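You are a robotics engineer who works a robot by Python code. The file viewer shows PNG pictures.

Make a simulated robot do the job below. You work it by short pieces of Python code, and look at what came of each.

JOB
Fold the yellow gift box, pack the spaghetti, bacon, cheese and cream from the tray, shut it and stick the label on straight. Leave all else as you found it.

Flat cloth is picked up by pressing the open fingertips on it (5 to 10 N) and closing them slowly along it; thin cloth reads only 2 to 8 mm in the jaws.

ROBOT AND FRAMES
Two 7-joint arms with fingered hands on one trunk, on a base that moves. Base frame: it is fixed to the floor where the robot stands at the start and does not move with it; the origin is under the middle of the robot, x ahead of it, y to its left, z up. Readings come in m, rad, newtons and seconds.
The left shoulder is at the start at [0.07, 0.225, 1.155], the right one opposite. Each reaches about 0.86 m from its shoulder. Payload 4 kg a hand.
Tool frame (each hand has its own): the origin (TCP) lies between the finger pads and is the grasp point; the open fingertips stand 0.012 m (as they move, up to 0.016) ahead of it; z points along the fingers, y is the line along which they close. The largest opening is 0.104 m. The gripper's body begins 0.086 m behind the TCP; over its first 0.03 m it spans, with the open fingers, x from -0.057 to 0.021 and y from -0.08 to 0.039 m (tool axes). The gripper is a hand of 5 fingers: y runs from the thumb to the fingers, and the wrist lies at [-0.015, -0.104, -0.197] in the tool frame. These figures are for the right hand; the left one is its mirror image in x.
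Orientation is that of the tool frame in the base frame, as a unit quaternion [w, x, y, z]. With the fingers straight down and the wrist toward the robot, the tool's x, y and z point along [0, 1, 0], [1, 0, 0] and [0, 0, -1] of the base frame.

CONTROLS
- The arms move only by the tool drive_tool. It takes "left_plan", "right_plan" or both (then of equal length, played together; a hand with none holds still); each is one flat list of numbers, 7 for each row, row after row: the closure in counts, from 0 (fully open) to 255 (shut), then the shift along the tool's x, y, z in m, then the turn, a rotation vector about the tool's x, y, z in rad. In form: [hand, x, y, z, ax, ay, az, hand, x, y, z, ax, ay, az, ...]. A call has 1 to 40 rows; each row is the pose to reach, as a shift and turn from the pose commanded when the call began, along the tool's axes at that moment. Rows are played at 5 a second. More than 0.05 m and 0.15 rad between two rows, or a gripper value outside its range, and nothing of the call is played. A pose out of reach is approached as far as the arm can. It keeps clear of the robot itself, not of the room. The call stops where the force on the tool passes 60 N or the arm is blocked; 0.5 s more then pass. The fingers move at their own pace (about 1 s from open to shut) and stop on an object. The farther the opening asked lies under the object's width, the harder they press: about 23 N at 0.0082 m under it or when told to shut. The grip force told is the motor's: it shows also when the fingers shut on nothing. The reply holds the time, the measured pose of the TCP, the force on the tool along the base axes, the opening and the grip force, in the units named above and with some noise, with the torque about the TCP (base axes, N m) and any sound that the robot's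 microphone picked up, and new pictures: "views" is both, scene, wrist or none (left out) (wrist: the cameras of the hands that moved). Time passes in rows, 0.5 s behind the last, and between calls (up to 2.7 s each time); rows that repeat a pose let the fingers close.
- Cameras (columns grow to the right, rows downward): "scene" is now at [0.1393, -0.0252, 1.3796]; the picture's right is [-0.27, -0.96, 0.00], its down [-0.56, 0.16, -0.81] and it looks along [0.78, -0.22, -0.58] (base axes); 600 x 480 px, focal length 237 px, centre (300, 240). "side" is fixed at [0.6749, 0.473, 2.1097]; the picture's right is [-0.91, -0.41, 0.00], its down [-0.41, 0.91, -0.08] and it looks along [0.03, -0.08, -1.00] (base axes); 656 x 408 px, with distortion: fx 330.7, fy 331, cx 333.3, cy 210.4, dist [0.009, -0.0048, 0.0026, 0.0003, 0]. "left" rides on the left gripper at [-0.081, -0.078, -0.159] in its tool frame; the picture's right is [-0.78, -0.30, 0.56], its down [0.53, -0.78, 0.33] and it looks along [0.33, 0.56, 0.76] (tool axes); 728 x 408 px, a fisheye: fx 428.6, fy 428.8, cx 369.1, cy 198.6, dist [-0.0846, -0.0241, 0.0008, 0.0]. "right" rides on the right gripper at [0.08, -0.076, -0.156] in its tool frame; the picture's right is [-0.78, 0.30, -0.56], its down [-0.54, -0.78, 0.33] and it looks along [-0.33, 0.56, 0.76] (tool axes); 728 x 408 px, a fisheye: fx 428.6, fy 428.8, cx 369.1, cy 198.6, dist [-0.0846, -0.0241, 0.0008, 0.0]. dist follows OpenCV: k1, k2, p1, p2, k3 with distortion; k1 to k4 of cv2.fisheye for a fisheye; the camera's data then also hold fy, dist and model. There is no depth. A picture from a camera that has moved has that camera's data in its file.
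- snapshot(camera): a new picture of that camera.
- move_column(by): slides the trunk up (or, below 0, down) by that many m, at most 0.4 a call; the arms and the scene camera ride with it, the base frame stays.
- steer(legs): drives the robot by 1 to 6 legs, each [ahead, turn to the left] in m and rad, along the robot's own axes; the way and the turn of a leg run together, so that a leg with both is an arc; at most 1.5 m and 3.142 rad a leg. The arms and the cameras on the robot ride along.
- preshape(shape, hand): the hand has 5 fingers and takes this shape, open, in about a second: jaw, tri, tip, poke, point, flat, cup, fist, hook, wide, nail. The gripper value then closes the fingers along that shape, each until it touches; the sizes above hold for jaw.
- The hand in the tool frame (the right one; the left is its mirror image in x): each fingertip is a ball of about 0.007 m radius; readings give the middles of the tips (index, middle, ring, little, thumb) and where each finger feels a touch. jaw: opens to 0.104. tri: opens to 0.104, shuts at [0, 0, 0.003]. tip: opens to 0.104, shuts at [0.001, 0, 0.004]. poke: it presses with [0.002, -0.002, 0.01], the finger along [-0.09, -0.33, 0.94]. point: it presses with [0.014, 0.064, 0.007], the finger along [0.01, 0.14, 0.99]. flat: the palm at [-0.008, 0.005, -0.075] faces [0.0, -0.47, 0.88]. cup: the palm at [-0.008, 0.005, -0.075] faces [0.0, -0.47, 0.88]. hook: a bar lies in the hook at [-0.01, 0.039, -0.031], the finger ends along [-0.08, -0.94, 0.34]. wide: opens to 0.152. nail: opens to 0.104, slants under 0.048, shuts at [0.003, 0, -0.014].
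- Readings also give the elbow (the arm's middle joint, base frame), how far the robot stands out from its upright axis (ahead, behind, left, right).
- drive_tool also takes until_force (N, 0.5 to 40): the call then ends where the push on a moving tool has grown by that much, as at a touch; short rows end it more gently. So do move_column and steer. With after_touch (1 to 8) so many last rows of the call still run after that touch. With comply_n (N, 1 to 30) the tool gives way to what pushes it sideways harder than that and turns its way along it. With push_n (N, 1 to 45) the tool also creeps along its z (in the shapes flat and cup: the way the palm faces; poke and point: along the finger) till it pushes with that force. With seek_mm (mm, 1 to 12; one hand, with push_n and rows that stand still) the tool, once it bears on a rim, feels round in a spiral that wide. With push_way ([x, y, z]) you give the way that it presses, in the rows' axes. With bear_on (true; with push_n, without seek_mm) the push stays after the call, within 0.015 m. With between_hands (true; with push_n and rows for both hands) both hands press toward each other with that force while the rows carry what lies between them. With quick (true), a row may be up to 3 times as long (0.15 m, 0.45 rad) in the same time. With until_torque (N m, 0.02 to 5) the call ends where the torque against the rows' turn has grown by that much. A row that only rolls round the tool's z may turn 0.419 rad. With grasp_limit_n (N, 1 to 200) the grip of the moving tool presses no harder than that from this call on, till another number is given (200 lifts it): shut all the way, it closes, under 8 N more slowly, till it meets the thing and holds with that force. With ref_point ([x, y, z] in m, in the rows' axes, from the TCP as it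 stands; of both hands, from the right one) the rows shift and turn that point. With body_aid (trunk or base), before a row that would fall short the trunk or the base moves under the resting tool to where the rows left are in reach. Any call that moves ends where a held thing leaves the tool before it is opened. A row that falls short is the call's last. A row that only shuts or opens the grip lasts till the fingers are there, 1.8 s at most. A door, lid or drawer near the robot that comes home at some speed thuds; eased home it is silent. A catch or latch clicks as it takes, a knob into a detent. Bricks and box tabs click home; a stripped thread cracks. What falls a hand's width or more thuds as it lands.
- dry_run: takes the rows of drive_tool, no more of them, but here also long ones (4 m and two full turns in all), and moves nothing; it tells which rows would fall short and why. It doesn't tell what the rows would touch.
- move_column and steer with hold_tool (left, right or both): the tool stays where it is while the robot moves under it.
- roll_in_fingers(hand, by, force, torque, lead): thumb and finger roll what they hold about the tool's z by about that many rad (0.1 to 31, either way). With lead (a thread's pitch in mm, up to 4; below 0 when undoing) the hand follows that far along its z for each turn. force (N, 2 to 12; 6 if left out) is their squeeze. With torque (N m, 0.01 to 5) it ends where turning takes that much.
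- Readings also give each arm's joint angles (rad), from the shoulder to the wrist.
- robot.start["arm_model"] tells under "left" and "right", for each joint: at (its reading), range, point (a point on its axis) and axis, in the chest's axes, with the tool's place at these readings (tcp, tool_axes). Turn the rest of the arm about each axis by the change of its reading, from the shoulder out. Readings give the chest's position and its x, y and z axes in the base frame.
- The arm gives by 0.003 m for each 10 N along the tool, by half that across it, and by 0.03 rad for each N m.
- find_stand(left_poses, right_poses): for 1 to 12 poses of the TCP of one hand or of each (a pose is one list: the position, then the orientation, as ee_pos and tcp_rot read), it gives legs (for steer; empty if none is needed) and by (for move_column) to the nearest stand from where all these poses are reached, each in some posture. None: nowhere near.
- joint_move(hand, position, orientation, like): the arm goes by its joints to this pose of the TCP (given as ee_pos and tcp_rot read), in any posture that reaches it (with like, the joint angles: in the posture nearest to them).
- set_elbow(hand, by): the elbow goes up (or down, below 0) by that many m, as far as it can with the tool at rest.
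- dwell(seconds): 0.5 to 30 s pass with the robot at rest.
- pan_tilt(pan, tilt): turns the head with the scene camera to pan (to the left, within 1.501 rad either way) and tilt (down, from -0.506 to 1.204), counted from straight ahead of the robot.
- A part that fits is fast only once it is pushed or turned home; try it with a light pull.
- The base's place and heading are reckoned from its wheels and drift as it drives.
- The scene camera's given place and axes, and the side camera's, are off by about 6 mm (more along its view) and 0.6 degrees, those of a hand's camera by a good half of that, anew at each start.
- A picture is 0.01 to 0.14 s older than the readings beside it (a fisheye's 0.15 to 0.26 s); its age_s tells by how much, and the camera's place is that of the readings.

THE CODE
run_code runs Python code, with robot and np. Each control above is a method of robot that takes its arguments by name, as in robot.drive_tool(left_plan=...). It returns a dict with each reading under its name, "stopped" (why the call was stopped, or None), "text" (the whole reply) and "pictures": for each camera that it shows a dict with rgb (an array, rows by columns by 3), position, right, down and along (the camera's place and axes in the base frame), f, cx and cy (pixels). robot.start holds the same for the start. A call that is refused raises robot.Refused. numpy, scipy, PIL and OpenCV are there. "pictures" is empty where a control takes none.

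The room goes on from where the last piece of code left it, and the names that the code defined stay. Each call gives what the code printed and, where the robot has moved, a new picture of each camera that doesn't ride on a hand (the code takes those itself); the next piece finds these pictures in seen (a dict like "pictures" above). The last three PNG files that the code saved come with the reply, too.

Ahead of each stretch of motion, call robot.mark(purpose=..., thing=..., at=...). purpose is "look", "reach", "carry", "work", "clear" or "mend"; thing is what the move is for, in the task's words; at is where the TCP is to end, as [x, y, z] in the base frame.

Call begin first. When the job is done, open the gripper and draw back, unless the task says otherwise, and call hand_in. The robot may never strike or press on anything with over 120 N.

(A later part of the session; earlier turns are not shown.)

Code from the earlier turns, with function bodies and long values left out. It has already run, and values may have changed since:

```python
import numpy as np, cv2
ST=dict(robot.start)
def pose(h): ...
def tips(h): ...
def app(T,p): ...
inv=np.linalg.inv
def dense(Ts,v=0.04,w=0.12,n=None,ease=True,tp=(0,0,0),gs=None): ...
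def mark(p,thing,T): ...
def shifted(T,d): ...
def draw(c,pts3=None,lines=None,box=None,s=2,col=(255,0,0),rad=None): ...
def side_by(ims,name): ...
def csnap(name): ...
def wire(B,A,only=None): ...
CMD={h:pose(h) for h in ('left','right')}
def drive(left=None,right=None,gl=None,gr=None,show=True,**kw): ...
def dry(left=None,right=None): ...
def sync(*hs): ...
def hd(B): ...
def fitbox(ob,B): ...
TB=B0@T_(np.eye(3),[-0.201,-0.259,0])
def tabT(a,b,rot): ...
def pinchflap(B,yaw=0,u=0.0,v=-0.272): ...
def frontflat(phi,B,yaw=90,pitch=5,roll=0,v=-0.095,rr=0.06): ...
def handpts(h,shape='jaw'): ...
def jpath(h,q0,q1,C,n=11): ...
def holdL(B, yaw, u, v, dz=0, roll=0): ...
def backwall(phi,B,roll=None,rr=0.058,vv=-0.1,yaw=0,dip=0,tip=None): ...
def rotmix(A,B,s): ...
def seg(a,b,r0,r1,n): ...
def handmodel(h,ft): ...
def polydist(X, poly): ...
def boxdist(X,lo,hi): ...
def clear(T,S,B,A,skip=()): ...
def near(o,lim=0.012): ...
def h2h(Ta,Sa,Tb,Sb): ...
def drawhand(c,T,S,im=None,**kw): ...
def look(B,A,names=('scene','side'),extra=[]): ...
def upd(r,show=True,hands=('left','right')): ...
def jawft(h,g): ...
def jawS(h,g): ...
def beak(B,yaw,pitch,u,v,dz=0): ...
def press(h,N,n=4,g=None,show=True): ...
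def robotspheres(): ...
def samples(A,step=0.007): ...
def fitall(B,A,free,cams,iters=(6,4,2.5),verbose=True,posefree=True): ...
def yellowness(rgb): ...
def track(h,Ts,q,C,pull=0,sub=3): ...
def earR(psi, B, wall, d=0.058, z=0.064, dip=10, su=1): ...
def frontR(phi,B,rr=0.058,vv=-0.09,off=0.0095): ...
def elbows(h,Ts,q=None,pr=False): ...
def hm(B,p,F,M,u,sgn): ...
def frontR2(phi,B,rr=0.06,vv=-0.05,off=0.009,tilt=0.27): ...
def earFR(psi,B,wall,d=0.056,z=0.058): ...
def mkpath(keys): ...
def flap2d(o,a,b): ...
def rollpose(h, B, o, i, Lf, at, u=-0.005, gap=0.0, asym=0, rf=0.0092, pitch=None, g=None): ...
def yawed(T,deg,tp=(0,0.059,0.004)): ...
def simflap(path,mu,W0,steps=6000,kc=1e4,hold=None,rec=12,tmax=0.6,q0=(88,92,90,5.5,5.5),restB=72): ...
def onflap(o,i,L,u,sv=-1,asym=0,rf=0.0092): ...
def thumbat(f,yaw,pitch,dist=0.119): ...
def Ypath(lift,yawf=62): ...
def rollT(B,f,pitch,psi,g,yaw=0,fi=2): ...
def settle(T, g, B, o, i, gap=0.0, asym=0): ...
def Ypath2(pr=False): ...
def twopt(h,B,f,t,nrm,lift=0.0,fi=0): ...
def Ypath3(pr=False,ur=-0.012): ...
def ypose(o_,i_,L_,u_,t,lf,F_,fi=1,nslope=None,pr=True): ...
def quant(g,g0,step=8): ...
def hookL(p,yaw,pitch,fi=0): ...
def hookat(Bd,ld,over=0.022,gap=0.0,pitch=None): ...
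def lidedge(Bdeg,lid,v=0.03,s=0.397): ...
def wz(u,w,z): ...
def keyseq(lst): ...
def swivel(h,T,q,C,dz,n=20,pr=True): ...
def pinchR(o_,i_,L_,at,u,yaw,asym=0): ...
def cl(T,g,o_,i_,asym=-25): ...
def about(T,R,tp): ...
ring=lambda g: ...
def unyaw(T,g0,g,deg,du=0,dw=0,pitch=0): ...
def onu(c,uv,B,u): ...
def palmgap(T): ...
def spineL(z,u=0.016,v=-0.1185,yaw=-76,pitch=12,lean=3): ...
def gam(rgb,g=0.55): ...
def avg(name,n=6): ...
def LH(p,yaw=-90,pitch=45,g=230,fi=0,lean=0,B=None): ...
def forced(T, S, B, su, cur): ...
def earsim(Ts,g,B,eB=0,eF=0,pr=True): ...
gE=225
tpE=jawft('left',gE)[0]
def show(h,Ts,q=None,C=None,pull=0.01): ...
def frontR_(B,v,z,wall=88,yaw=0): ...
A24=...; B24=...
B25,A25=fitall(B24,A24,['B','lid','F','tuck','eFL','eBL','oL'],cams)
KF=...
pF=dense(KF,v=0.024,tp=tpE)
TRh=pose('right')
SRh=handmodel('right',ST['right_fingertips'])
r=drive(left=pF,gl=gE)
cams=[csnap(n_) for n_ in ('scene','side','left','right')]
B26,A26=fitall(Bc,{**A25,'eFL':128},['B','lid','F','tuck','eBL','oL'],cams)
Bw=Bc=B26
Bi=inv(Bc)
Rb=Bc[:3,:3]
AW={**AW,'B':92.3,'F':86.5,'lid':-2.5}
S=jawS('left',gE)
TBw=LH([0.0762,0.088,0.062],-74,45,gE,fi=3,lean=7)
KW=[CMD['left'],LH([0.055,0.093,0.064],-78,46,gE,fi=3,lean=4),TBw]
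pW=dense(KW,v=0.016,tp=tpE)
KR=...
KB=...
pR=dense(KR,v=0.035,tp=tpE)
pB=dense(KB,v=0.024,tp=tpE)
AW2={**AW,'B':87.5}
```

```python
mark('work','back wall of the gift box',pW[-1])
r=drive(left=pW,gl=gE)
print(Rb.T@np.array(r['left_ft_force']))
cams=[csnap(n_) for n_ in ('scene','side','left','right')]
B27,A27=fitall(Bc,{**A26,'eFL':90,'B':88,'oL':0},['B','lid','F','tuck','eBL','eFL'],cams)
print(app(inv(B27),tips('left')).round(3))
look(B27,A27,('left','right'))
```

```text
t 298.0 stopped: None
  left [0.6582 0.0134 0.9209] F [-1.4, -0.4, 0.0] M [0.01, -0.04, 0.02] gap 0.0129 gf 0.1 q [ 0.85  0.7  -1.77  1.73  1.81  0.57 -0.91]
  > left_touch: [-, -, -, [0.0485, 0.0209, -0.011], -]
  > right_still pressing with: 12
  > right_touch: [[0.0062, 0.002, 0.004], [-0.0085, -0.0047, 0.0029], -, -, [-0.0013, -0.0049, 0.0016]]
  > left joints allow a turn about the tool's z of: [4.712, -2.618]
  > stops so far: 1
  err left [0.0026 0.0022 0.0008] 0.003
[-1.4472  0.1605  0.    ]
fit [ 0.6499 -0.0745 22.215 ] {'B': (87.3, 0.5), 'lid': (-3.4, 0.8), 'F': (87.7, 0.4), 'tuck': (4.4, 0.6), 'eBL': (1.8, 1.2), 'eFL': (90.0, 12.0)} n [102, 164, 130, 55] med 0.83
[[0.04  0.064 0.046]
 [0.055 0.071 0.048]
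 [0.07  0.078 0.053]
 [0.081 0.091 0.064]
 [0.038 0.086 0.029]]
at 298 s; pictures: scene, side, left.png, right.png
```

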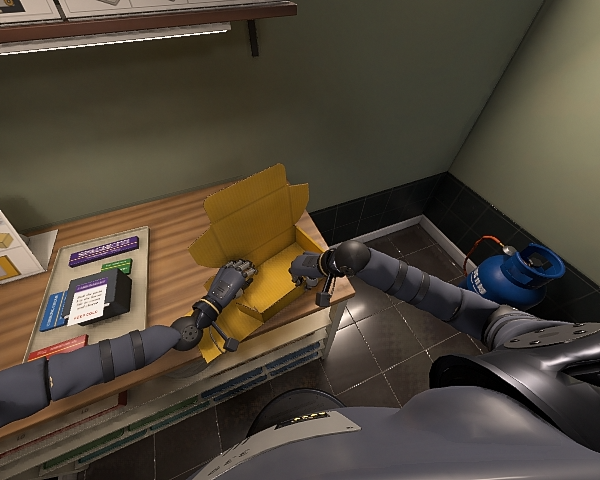

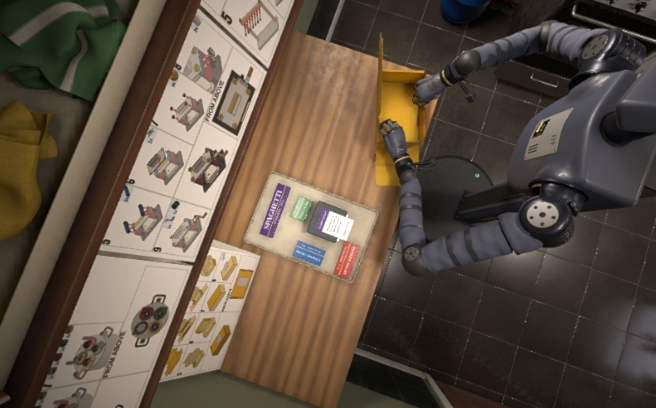

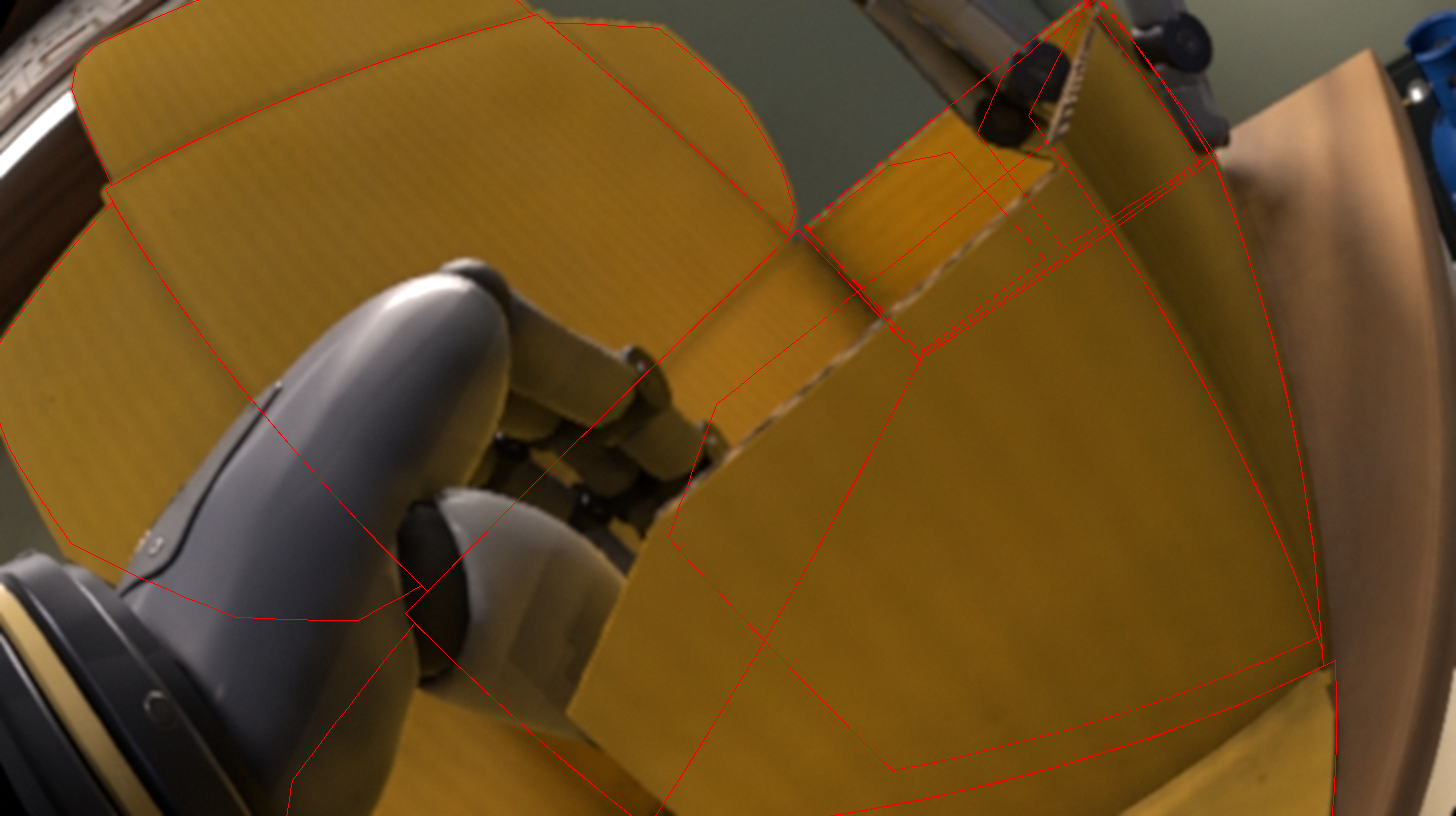

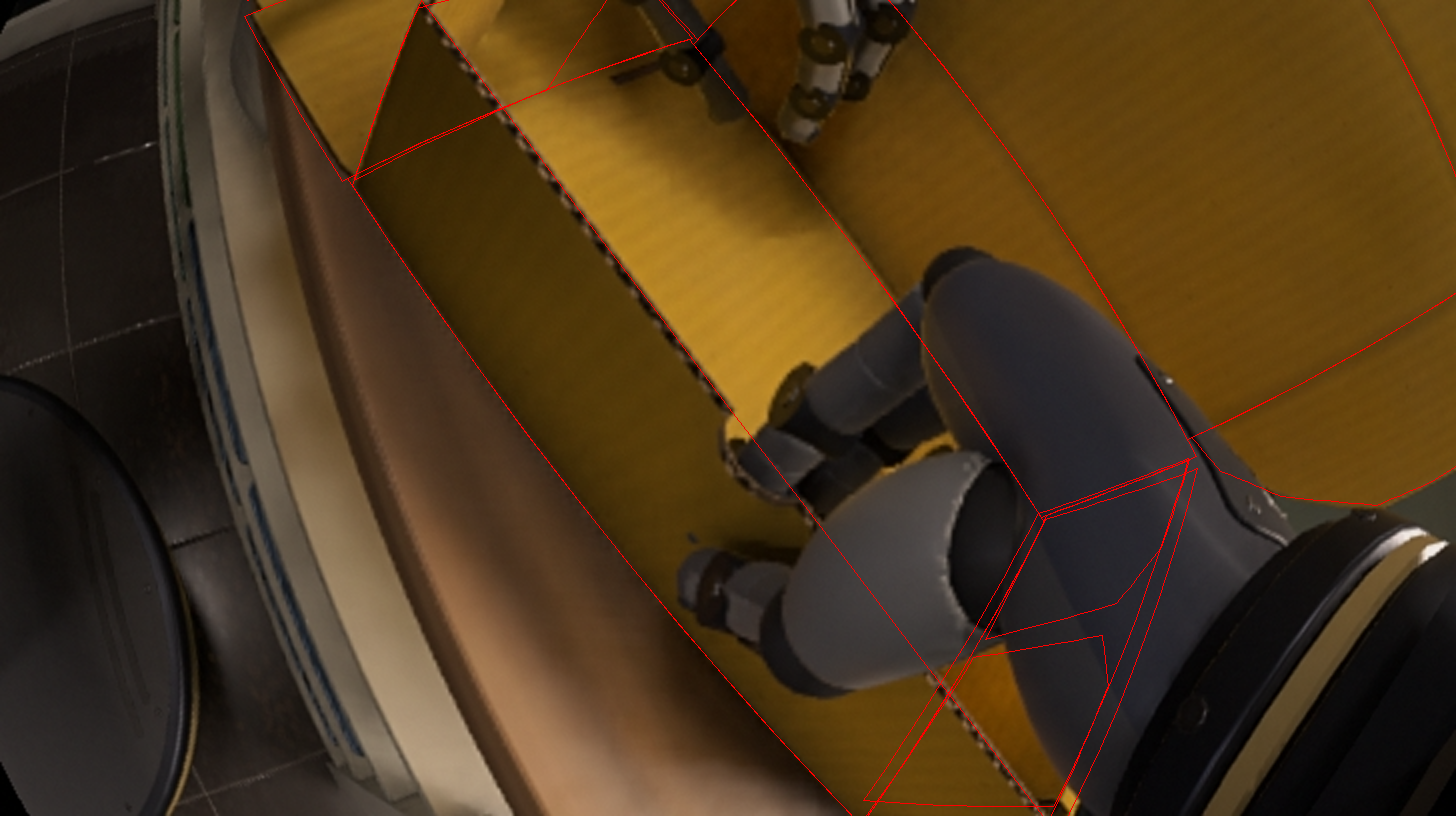

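```python
CMD['left']=shifted(CMD['left'],[0.0026,0.0021,0.001])
KR=[CMD['left'],LH([0.020,0.13,0.052],-84,46,gE,lean=3),LH([0.017,0.18,0.052],-90,46,gE),LH([0.04,0.218,0.05],-90,46,gE),LH([0.087,0.219,0.048],-90,47,gE),LH([0.106,0.20,0.047],-90,48,gE),LH([0.099,0.184,0.048],-90,48,gE)]
KB=[KR[-1],LH([0.063,0.181,0.050],-90,48,gE),LH([0.028,0.160,0.050],-88,48,gE),LH([0.008,0.125,0.050],-85,48,gE),LH([0.006,0.090,0.050],-81,48,gE)]
pR=dense(KR,v=0.035,tp=tpE); pB=dense(KB,v=0.024,tp=tpE)
# clearance to the dispenser and tray
print('max y of hand', max((app(T,S[:,:3])[:,1]+S[:,3])[app(T,S[:,:3])[:,0]+S[:,3]>0.6].max() for T in pR+pB), 'wrist',[app(T,[0.015,-0.104,-0.197]).round(2).tolist() for T in pR[-4:]])
rr=dry(left=pR+pB); elbows('left',pR+pB)
if 'every row' in rr['text']:
    mark('work','back left ear of the gift box',pB[-1])
    r=drive(left=pR+pB,gl=gE)
    print(Rb.T@np.array(r['left_ft_force']))
    cams=[csnap(n_) for n_ in ('scene','side','left','right')]
    B28,A28=fitall(Bc,{**A27,'eFL':70,'eBL':128,'B':88,'oL':0},['B','lid','F','tuck','eFL'],cams)
    print(app(inv(B28),tips('left')).round(3))
    look(B28,A28,('left','right'))
```

```text
max y of hand 0.42501617223131133 wrist [[0.56, 0.38, 0.98], [0.6, 0.38, 0.98], [0.6, 0.36, 0.98], [0.6, 0.35, 0.98]]
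dry: every row is in reach
left fingertips at the last pose, as now bent (base frame): [[0.62, 0.013, 0.931], [0.634, 0.022, 0.932], [0.647, 0.033, 0.935], [0.656, 0.047, 0.945], [0.615, 0.032, 0.912]]
left elbow end [0.407 0.448 1.155] forearm-table [59, 61, 60, 60, 60, 58, 54, 49, 47, 48, 49, 50, 50, 50, 50, 50, 50, 50, 50] q [ 0.82  0.8  -1.74  1.71  1.17  0.49 -0.26] m 0.81
t 302.2 stopped: None
  left [0.6189 0.0267 0.9237] F [-0.8, -0.3, 0.0] M [-0.02, -0.03, 0.03] gap 0.012 gf 0.0 q [ 0.87  0.79 -1.81  1.72  1.25  0.52 -0.32]
  > left_touch: [-, -, [0.0335, 0.0312, -0.0056], -, -]
  > right_still pressing with: 12
  > right_touch: [[0.0067, 0.0028, 0.0037], [-0.0085, -0.0047, 0.0028], -, -, [-0.0015, -0.0051, 0.002]]
  > left joints allow a turn about the tool's z of: [4.189, -1.745]
  > stops so far: 1
  err left [-0.0009  0.0007 -0.0008] 0.005
[-0.854   0.0256  0.    ]
fit [ 0.6503 -0.0742 22.5376] {'B': (85.9, 0.3), 'lid': (-2.0, 0.5), 'F': (86.4, 0.5), 'tuck': (3.9, 0.6), 'eFL': (66.1, 12.8)} n [101, 188, 169, 49] med 0.74
[[0.006 0.092 0.05 ]
 [0.022 0.095 0.05 ]
 [0.039 0.101 0.053]
 [0.052 0.111 0.064]
 [0.008 0.113 0.031]]
at 302 s; pictures: scene, side, left.png, right.png
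```

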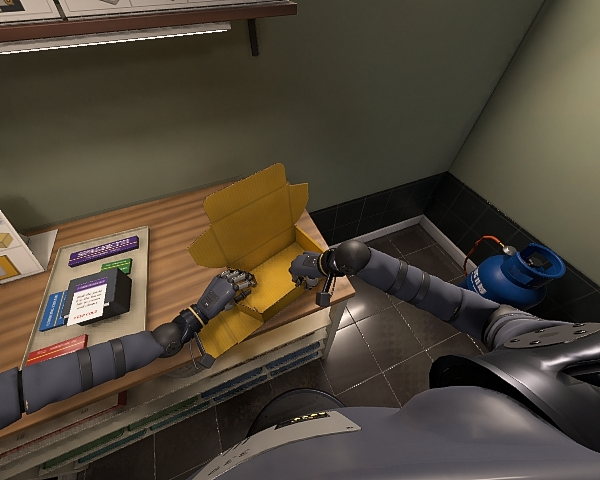

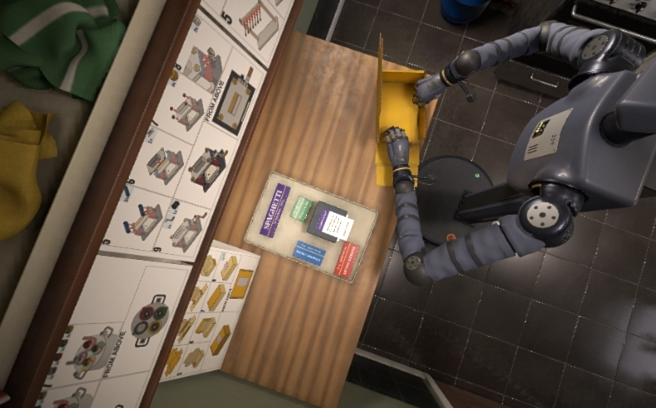

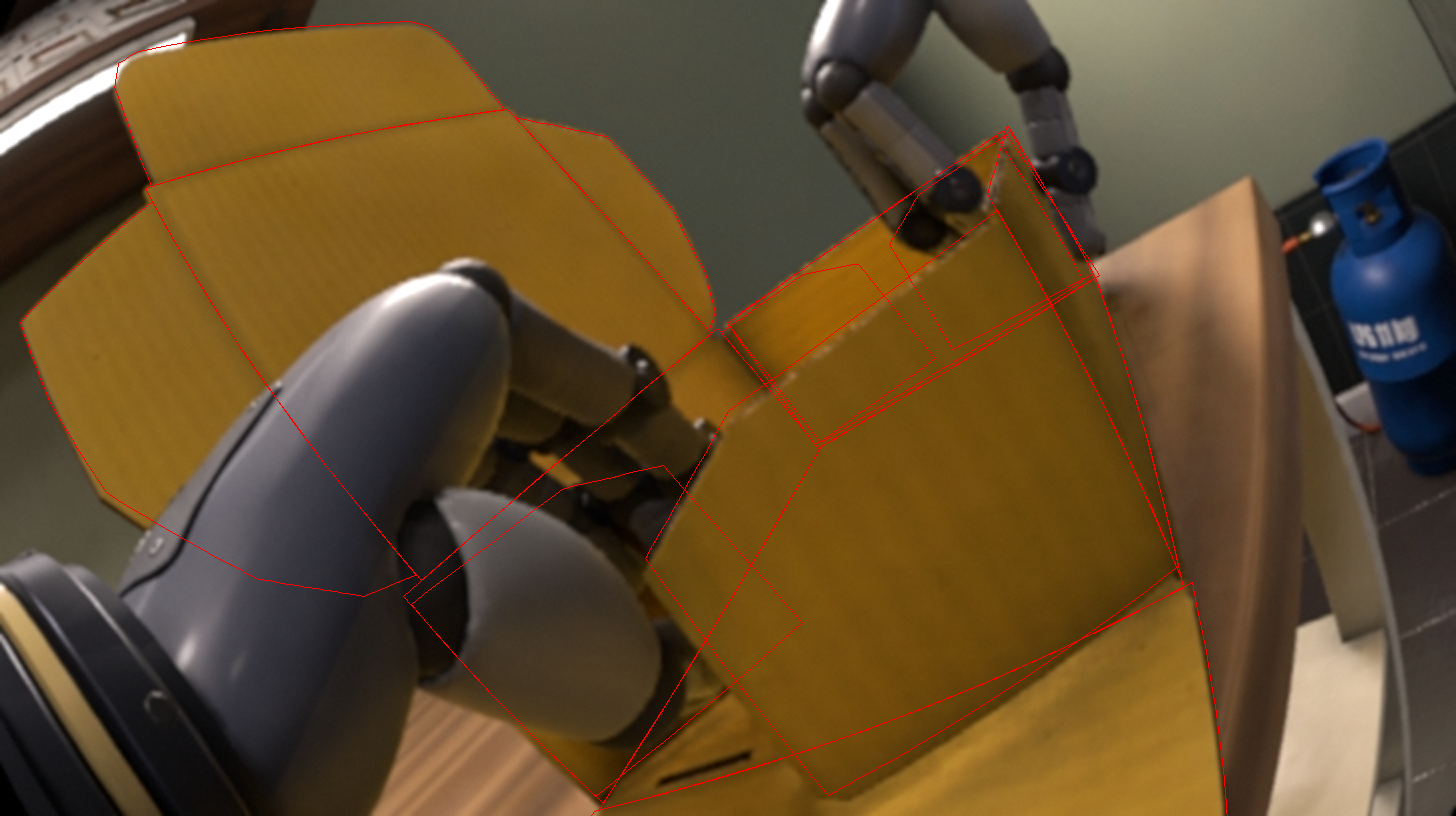

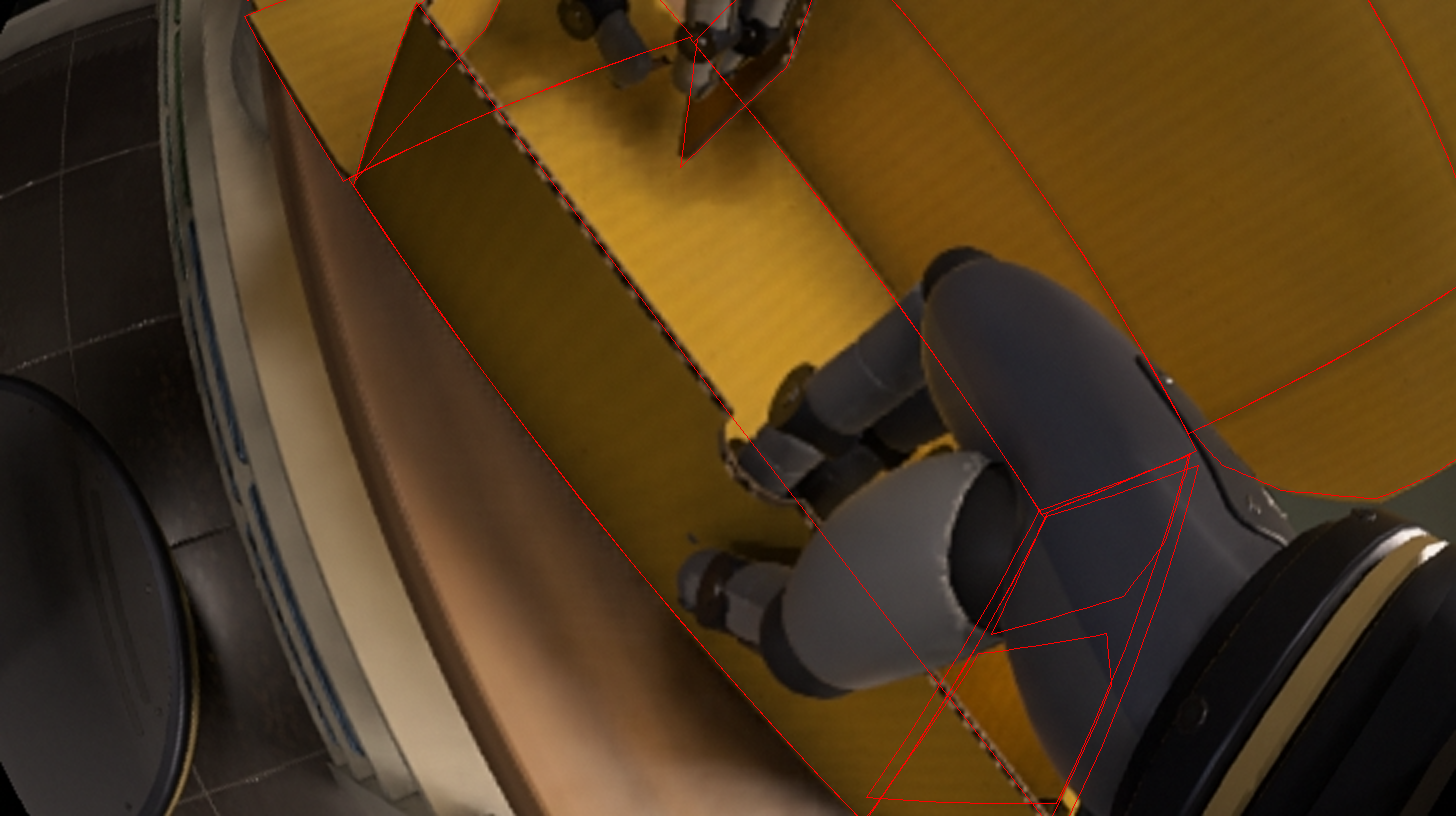

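```python
Bw=Bc=B28; Bi=inv(Bc); Rb=Bc[:3,:3]
T=shifted(CMD['left'],Rb@[0.006,-0.015,0])
p=dense([CMD['left'],T],n=4,ease=False)
mark('work','back left ear of the gift box',T)
r=drive(left=p,gl=gE,until_force=2.5)
print(Rb.T@np.array(r['left_ft_force']))
cams=[csnap(n_) for n_ in ('scene','side','left','right')]
print(app(Bi,tips('left')).round(3))
draw(cams[3],lines=sum([wire(Bc,{**A28,'eBL':a},only=['eBL']) for a in (128,138,148)],[]),box=(250,0,480,130),s=6).save('r.png')
side_by([draw(cams[1],box=(240,160,390,300),s=5),draw(cams[0],box=(10,220,170,390),s=4)],'t.png')
```

```text
t 303.5 stopped: None
  left [0.6305 0.0148 0.9246] F [-1.1, -0.3, 0.2] M [-0.02, 0.01, 0.01] gap 0.012 gf 0.0 q [ 0.87  0.76 -1.79  1.69  1.25  0.51 -0.31]
  > left_touch: [-, -, -, [0.0485, 0.02, -0.0104], -]
  > right_still pressing with: 12
  > right_touch: [[0.007, 0.0018, 0.0038], [-0.0073, -0.0042, 0.0029], -, -, [-0.0008, -0.0051, 0.002]]
  > left joints allow a turn about the tool's z of: [4.363, -2.443]
  > stops so far: 1
  err left [-0.0005  0.0004  0.0001] 0.005
[-1.131   0.1445  0.2   ]
[[0.012 0.077 0.051]
 [0.028 0.08  0.051]
 [0.045 0.085 0.055]
 [0.057 0.095 0.064]
 [0.014 0.097 0.032]]
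at 304 s; pictures: scene, side, r.png, t.png
```

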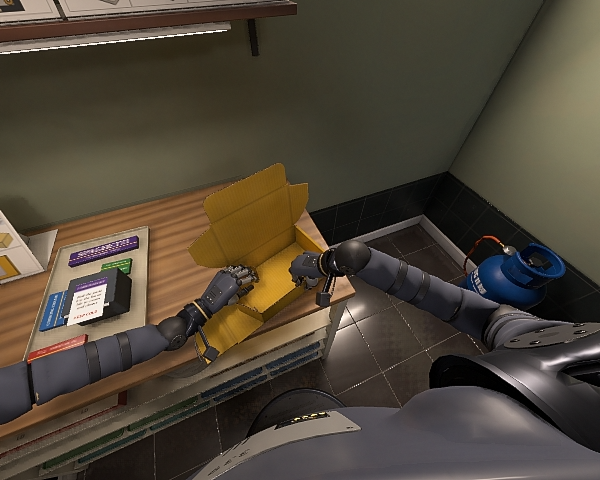

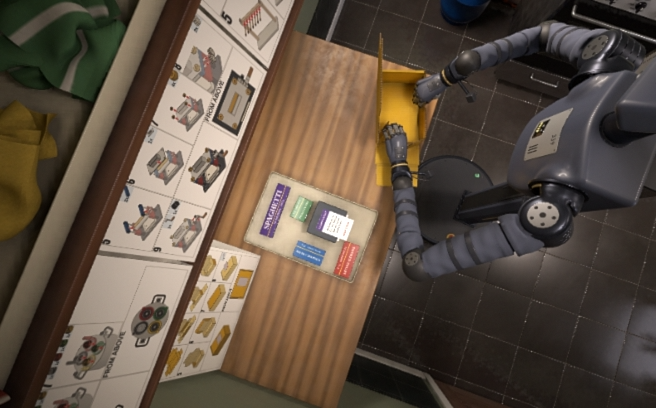

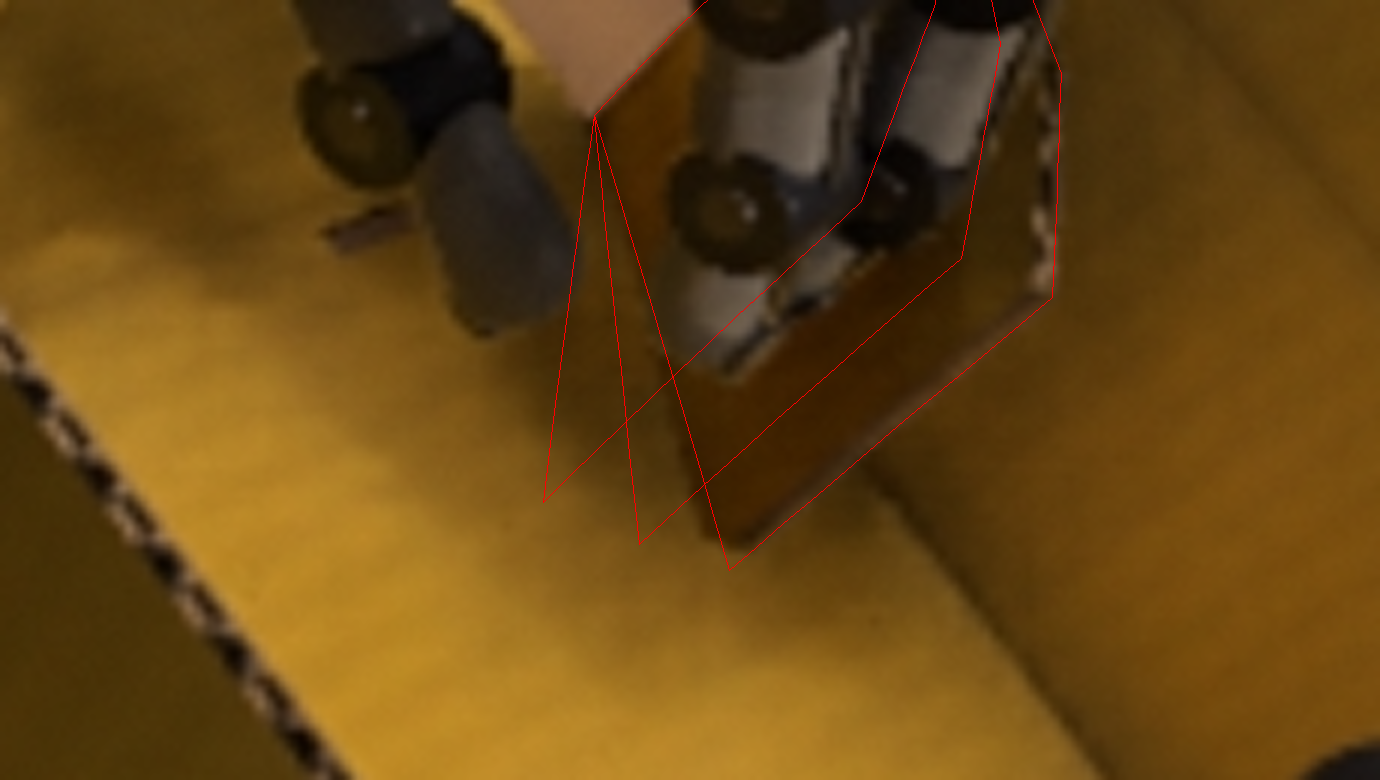

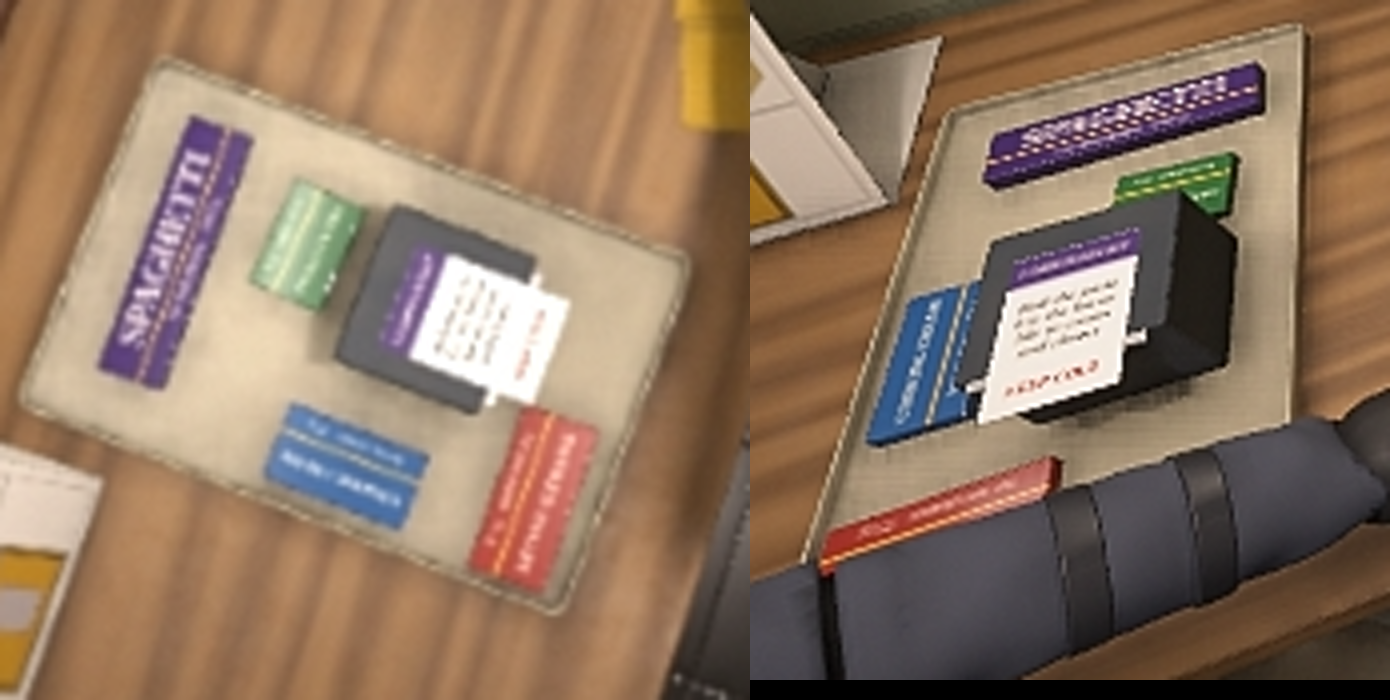

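```python
AW={**AW,'B':86,'F':86.5,'lid':-2}
K1=[CMD['left'],LH([0.010,0.135,0.052],-84,48,gE),LH([-0.006,0.172,0.052],-87,48,gE),LH([-0.032,0.166,0.051],-88,48,gE),LH([-0.031,0.125,0.05],-88,48,gE),LH([-0.036,0.095,0.05],-90,48,gE),LH([-0.044,0.076,0.05],-92,48,gE)]
p1=dense(K1,v=0.028,tp=tpE); print(len(p1))
print([near(clear(T,S,Bc,{**AW,'eFL':66},skip=('eBL',)),0.006) for T in p1])
earsim(p1[4:],gE,Bc,eB=88,eF=66)
print([round(h2h(T,S,TRh,SRh),3) for T in p1])
Tt=inv(TB)@Bc
def a_of(p): return app(Tt,p)[...,0]
def u_at(a,v): return (a-Tt[0,3]-Tt[0,1]*v)/Tt[0,0]
print('flap corner a',a_of([-0.0755,0.286,0]), 'u_at',u_at(-0.012,0.277))
yawP=-42
Papp=LH([u_at(-0.052,0.283),0.283,-0.004],yawP,66,gE,fi=2)
Pund=LH([u_at(-0.0135,0.274),0.274,-0.014],yawP,68,gE,fi=2)
K2=[K1[-1],LH([-0.035,0.14,0.055],-85,49,gE),LH([-0.075,0.215,0.055],-66,54,gE),LH([u_at(-0.05,0.275),0.275,0.032],-48,62,gE,fi=2),Papp,LH([u_at(-0.035,0.279),0.279,-0.016],yawP,68,gE,fi=2),Pund]
p2=dense(K2,v=0.035,w=0.13,tp=jawft('left',gE)[2]); print(len(p2))
for T in p2: 
    X=app(Bi@T,jawft('left',gE)); print(X[2].round(3),a_of(X).round(3),near(clear(T,S,Bc,{**AW,'eFL':88,'eBL':88}),0.012))
q=show('left',p1[-1:]+p2[::2]+p2[-1:]); rr=dry(left=p1+p2)
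```

```text
10
['eFL:5(41)', '', '', '', '', 'eFL:-6(9)', 'eFL:-7(36)', 'eFL:-8(39)', 'eFL:-13(40)', 'eFL:-11(41)']
0 [-0.033  0.155  0.051] eB 88(-1,0.000) eF 70(9,0.073) 
1 [-0.031  0.126  0.05 ] eB 91(18,0.079) eF 95(0,0.050) 
2 [-0.034  0.1    0.05 ] eB 107(27,0.068) eF 125(0,0.052) 
3 [-0.041  0.083  0.05 ] eB 118(27,0.079) eF 143(0,0.056) 
4 [-0.044  0.076  0.05 ] eB 88(-1,0.000) eF 150(0,0.059) 
rest 88 91.81194629195033
[np.float64(0.095), np.float64(0.113), np.float64(0.133), np.float64(0.155), np.float64(0.157), np.float64(0.138), np.float64(0.111), np.float64(0.086), np.float64(0.068), np.float64(0.061)]
flap corner a -0.02624920394488267 u_at -0.06343178832671229
12
[-0.006  0.092  0.055] [0.068 0.084 0.099 0.111 0.068] eFL:-6(38) eBL:11(29)
[-0.002  0.121  0.057] [0.064 0.08  0.094 0.105 0.063] eFL:-9(2) eBL:-4(27)
[-0.003  0.151  0.058] [0.055 0.071 0.084 0.094 0.053] 
[-0.013  0.183  0.058] [0.037 0.052 0.065 0.073 0.034] 
[-0.031  0.214  0.058] [0.013 0.027 0.038 0.044 0.008] 
[-0.051  0.236  0.058] [-0.01   0.002  0.012  0.016 -0.017] 
[-0.077  0.254  0.052] [-0.038 -0.027 -0.018 -0.016 -0.045] 
[-0.099  0.269  0.04 ] [-0.06  -0.05  -0.044 -0.044 -0.068] 
[-0.104  0.278  0.02 ] [-0.064 -0.056 -0.051 -0.054 -0.073] 
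[-0.098  0.282 -0.012] [-0.057 -0.05  -0.046 -0.05  -0.065] 
[-0.076  0.276 -0.016] [-0.034 -0.027 -0.024 -0.028 -0.042] iL:-0(20)
[-0.066  0.274 -0.014] [-0.024 -0.017 -0.013 -0.018 -0.032] iL:-7(20) table:6(18)
[ 0.582 -0.007  0.924] [ 0.94  0.74 -1.9   1.71  1.02  0.52 -0.11] e0.000 m0.66 elb [0.43 0.43 1.17] wr [0.52 0.2  0.98]
[0.58  0.008 0.926] [ 0.9   0.79 -1.87  1.74  1.    0.52 -0.11] e0.000 m0.70 elb [0.42 0.45 1.17] wr [0.51 0.21 0.98]
[0.561 0.06  0.929] [ 0.77  0.95 -1.78  1.84  1.03  0.57 -0.23] e0.000 m0.67 elb [0.37 0.48 1.17] wr [0.47 0.26 0.98]
[0.513 0.1   0.928] [ 0.45  1.06 -1.65  1.96  1.19  0.76 -0.56] e0.000 m0.55 elb [0.31 0.5  1.16] wr [0.38 0.27 0.96]
[0.458 0.114 0.921] [ 0.18  1.02 -1.61  1.96  1.22  1.07 -0.8 ] e0.000 m0.55 elb [0.26 0.5  1.13] wr [0.29 0.26 0.94]
[0.43  0.121 0.888] [-0.    0.84 -1.57  1.75  1.17  1.37 -0.84] e0.000 m0.63 elb [0.23 0.46 1.09] wr [0.23 0.22 0.88]
[0.459 0.129 0.852] [ 0.    0.71 -1.5   1.51  1.14  1.46 -0.72] e0.000 m0.55 elb [0.23 0.42 1.06] wr [0.25 0.22 0.83]
[0.469 0.13  0.854] [-0.    0.71 -1.47  1.51  1.14  1.42 -0.7 ] e0.000 m0.58 elb [0.23 0.43 1.06] wr [0.26 0.22 0.83]
dry: every row is in reach
left fingertips at the last pose, as now bent (base frame): [[0.474, 0.122, 0.865], [0.479, 0.138, 0.865], [0.482, 0.155, 0.867], [0.476, 0.171, 0.873], [0.465, 0.131, 0.84]]
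at 304 s; pictures: scene, side
```

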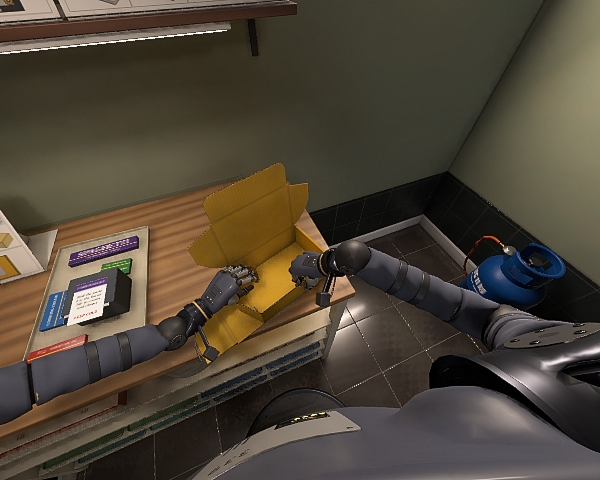

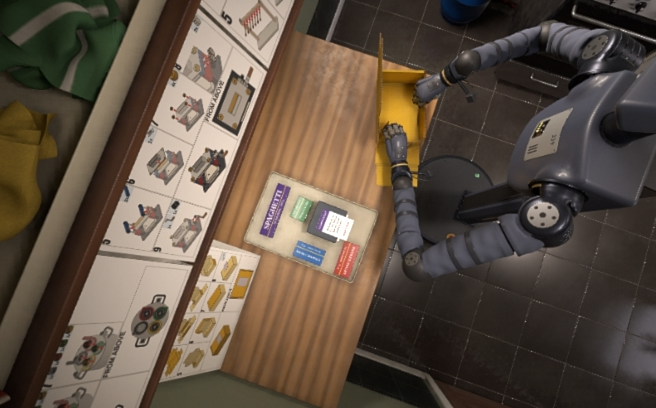

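```python
K1[-1]=LH([-0.0425,0.079,0.05],-92,48,gE)
p1=dense(K1,v=0.028,tp=tpE)
Papp=LH([u_at(-0.052,0.283),0.283,-0.010],yawP,66,gE,fi=2)
Pund=LH([u_at(-0.0135,0.274),0.274,-0.022],yawP,68,gE,fi=2)
K2=[K1[-1],LH([-0.038,0.105,0.066],-90,48,gE),LH([-0.04,0.15,0.074],-83,49,gE),LH([-0.075,0.215,0.062],-66,54,gE),LH([u_at(-0.05,0.275),0.275,0.032],-48,62,gE,fi=2),Papp,LH([u_at(-0.035,0.279),0.279,-0.023],yawP,68,gE,fi=2),Pund]
p2=dense(K2,v=0.035,w=0.13,tp=jawft('left',gE)[2])
print([near(clear(T,S,Bc,{**AW,'eFL':88,'eBL':88}),0.008) for T in p2])
mark('work','front left ear of the gift box',p1[-1])
r=drive(left=p1,gl=gE); print(Rb.T@np.array(r['left_ft_force']))
if not r['stopped']:
    mark('reach','left side flap of the gift box',Pund)
    r=drive(left=p2,gl=gE)
    cams=[csnap(n_) for n_ in ('scene','side','left','right')]
    B29,A29=fitall(Bc,{**A28,'eFL':88,'eBL':88,'oL':0},['B','lid','F','tuck','eFL','eBL','oL'],cams)
    X=app(inv(B29),tips('left')); print(X.round(3),a_of(X).round(3))
    tl=[app(TB,[[0,0.1,0],[0,0.2,0],[0,0.3,0],[0,0.4,0],[0,0.45,0],[0,0.5,0],[0,0.6,0]])]
    look(B29,A29,('scene','side','left','right'),extra=tl)
```

```text
['eFL:-6(37)', 'eFL:-3(1) eBL:4(27)', '', '', '', '', '', '', '', '', 'iL:2(20)', 'iL:-5(20) table:6(18)']
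t 306.0 stopped: None
  left [ 0.5816 -0.0041  0.9271] F [-0.3, 0.1, -0.3] M [-0.02, 0.0, 0.0] gap 0.0136 gf 0.1 q [ 0.96  0.74 -1.93  1.73  1.05  0.53 -0.14]
  > left_touch: [[-0.0104, 0.0189, 0.0066], -, -, -, -]
  > right_still pressing with: 12
  > right_touch: [[0.0083, 0.0011, 0.004], [-0.0096, -0.0052, 0.0031], -, -, [-0.0019, -0.0066, 0.0026]]
  > left joints allow a turn about the tool's z of: [4.189, -1.571]
  > stops so far: 1
  err left [-0.0003 -0.0007  0.0026] 0.007
[-0.2388  0.2073 -0.3   ]
t 308.9 stopped: None
  left [0.4667 0.1279 0.8449] F [-1.8, -0.8, 0.0] M [0.04, -0.15, 0.02] gap 0.0124 gf 0.1 q [ 0.18  0.68 -1.75  1.47  1.29  1.58 -0.74]
  > left_touch: [-, [0.0165, 0.0459, -0.0261], -, -, -]
  > right_still pressing with: 12
  > right_touch: [[0.0079, 0.001, 0.0043], [-0.0098, -0.0046, 0.0024], -, -, [-0.0007, -0.005, 0.0023]]
  > left joints allow a turn about the tool's z of: [1.745, -2.967]
  > stops so far: 1
  err left [-0.0022 -0.0024 -0.0011] 0.006
fit [ 0.6491 -0.0712 24.9907] {'B': (86.0, 0.5), 'lid': (-1.0, 0.9), 'F': (86.6, 0.3), 'tuck': (1.6, 0.8), 'eFL': (86.6, 11.5), 'eBL': (88.0, 12.0), 'oL': (7.6, 0.4)} n [161, 160, 113, 52] med 0.46
[[-0.079  0.247 -0.026]
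 [-0.068  0.26  -0.025]
 [-0.057  0.273 -0.023]
 [-0.055  0.292 -0.017]
 [-0.084  0.259 -0.05 ]] [-0.018 -0.011 -0.005 -0.008 -0.026]
at 309 s; pictures: scene, side, left.png, right.png, a.png
```

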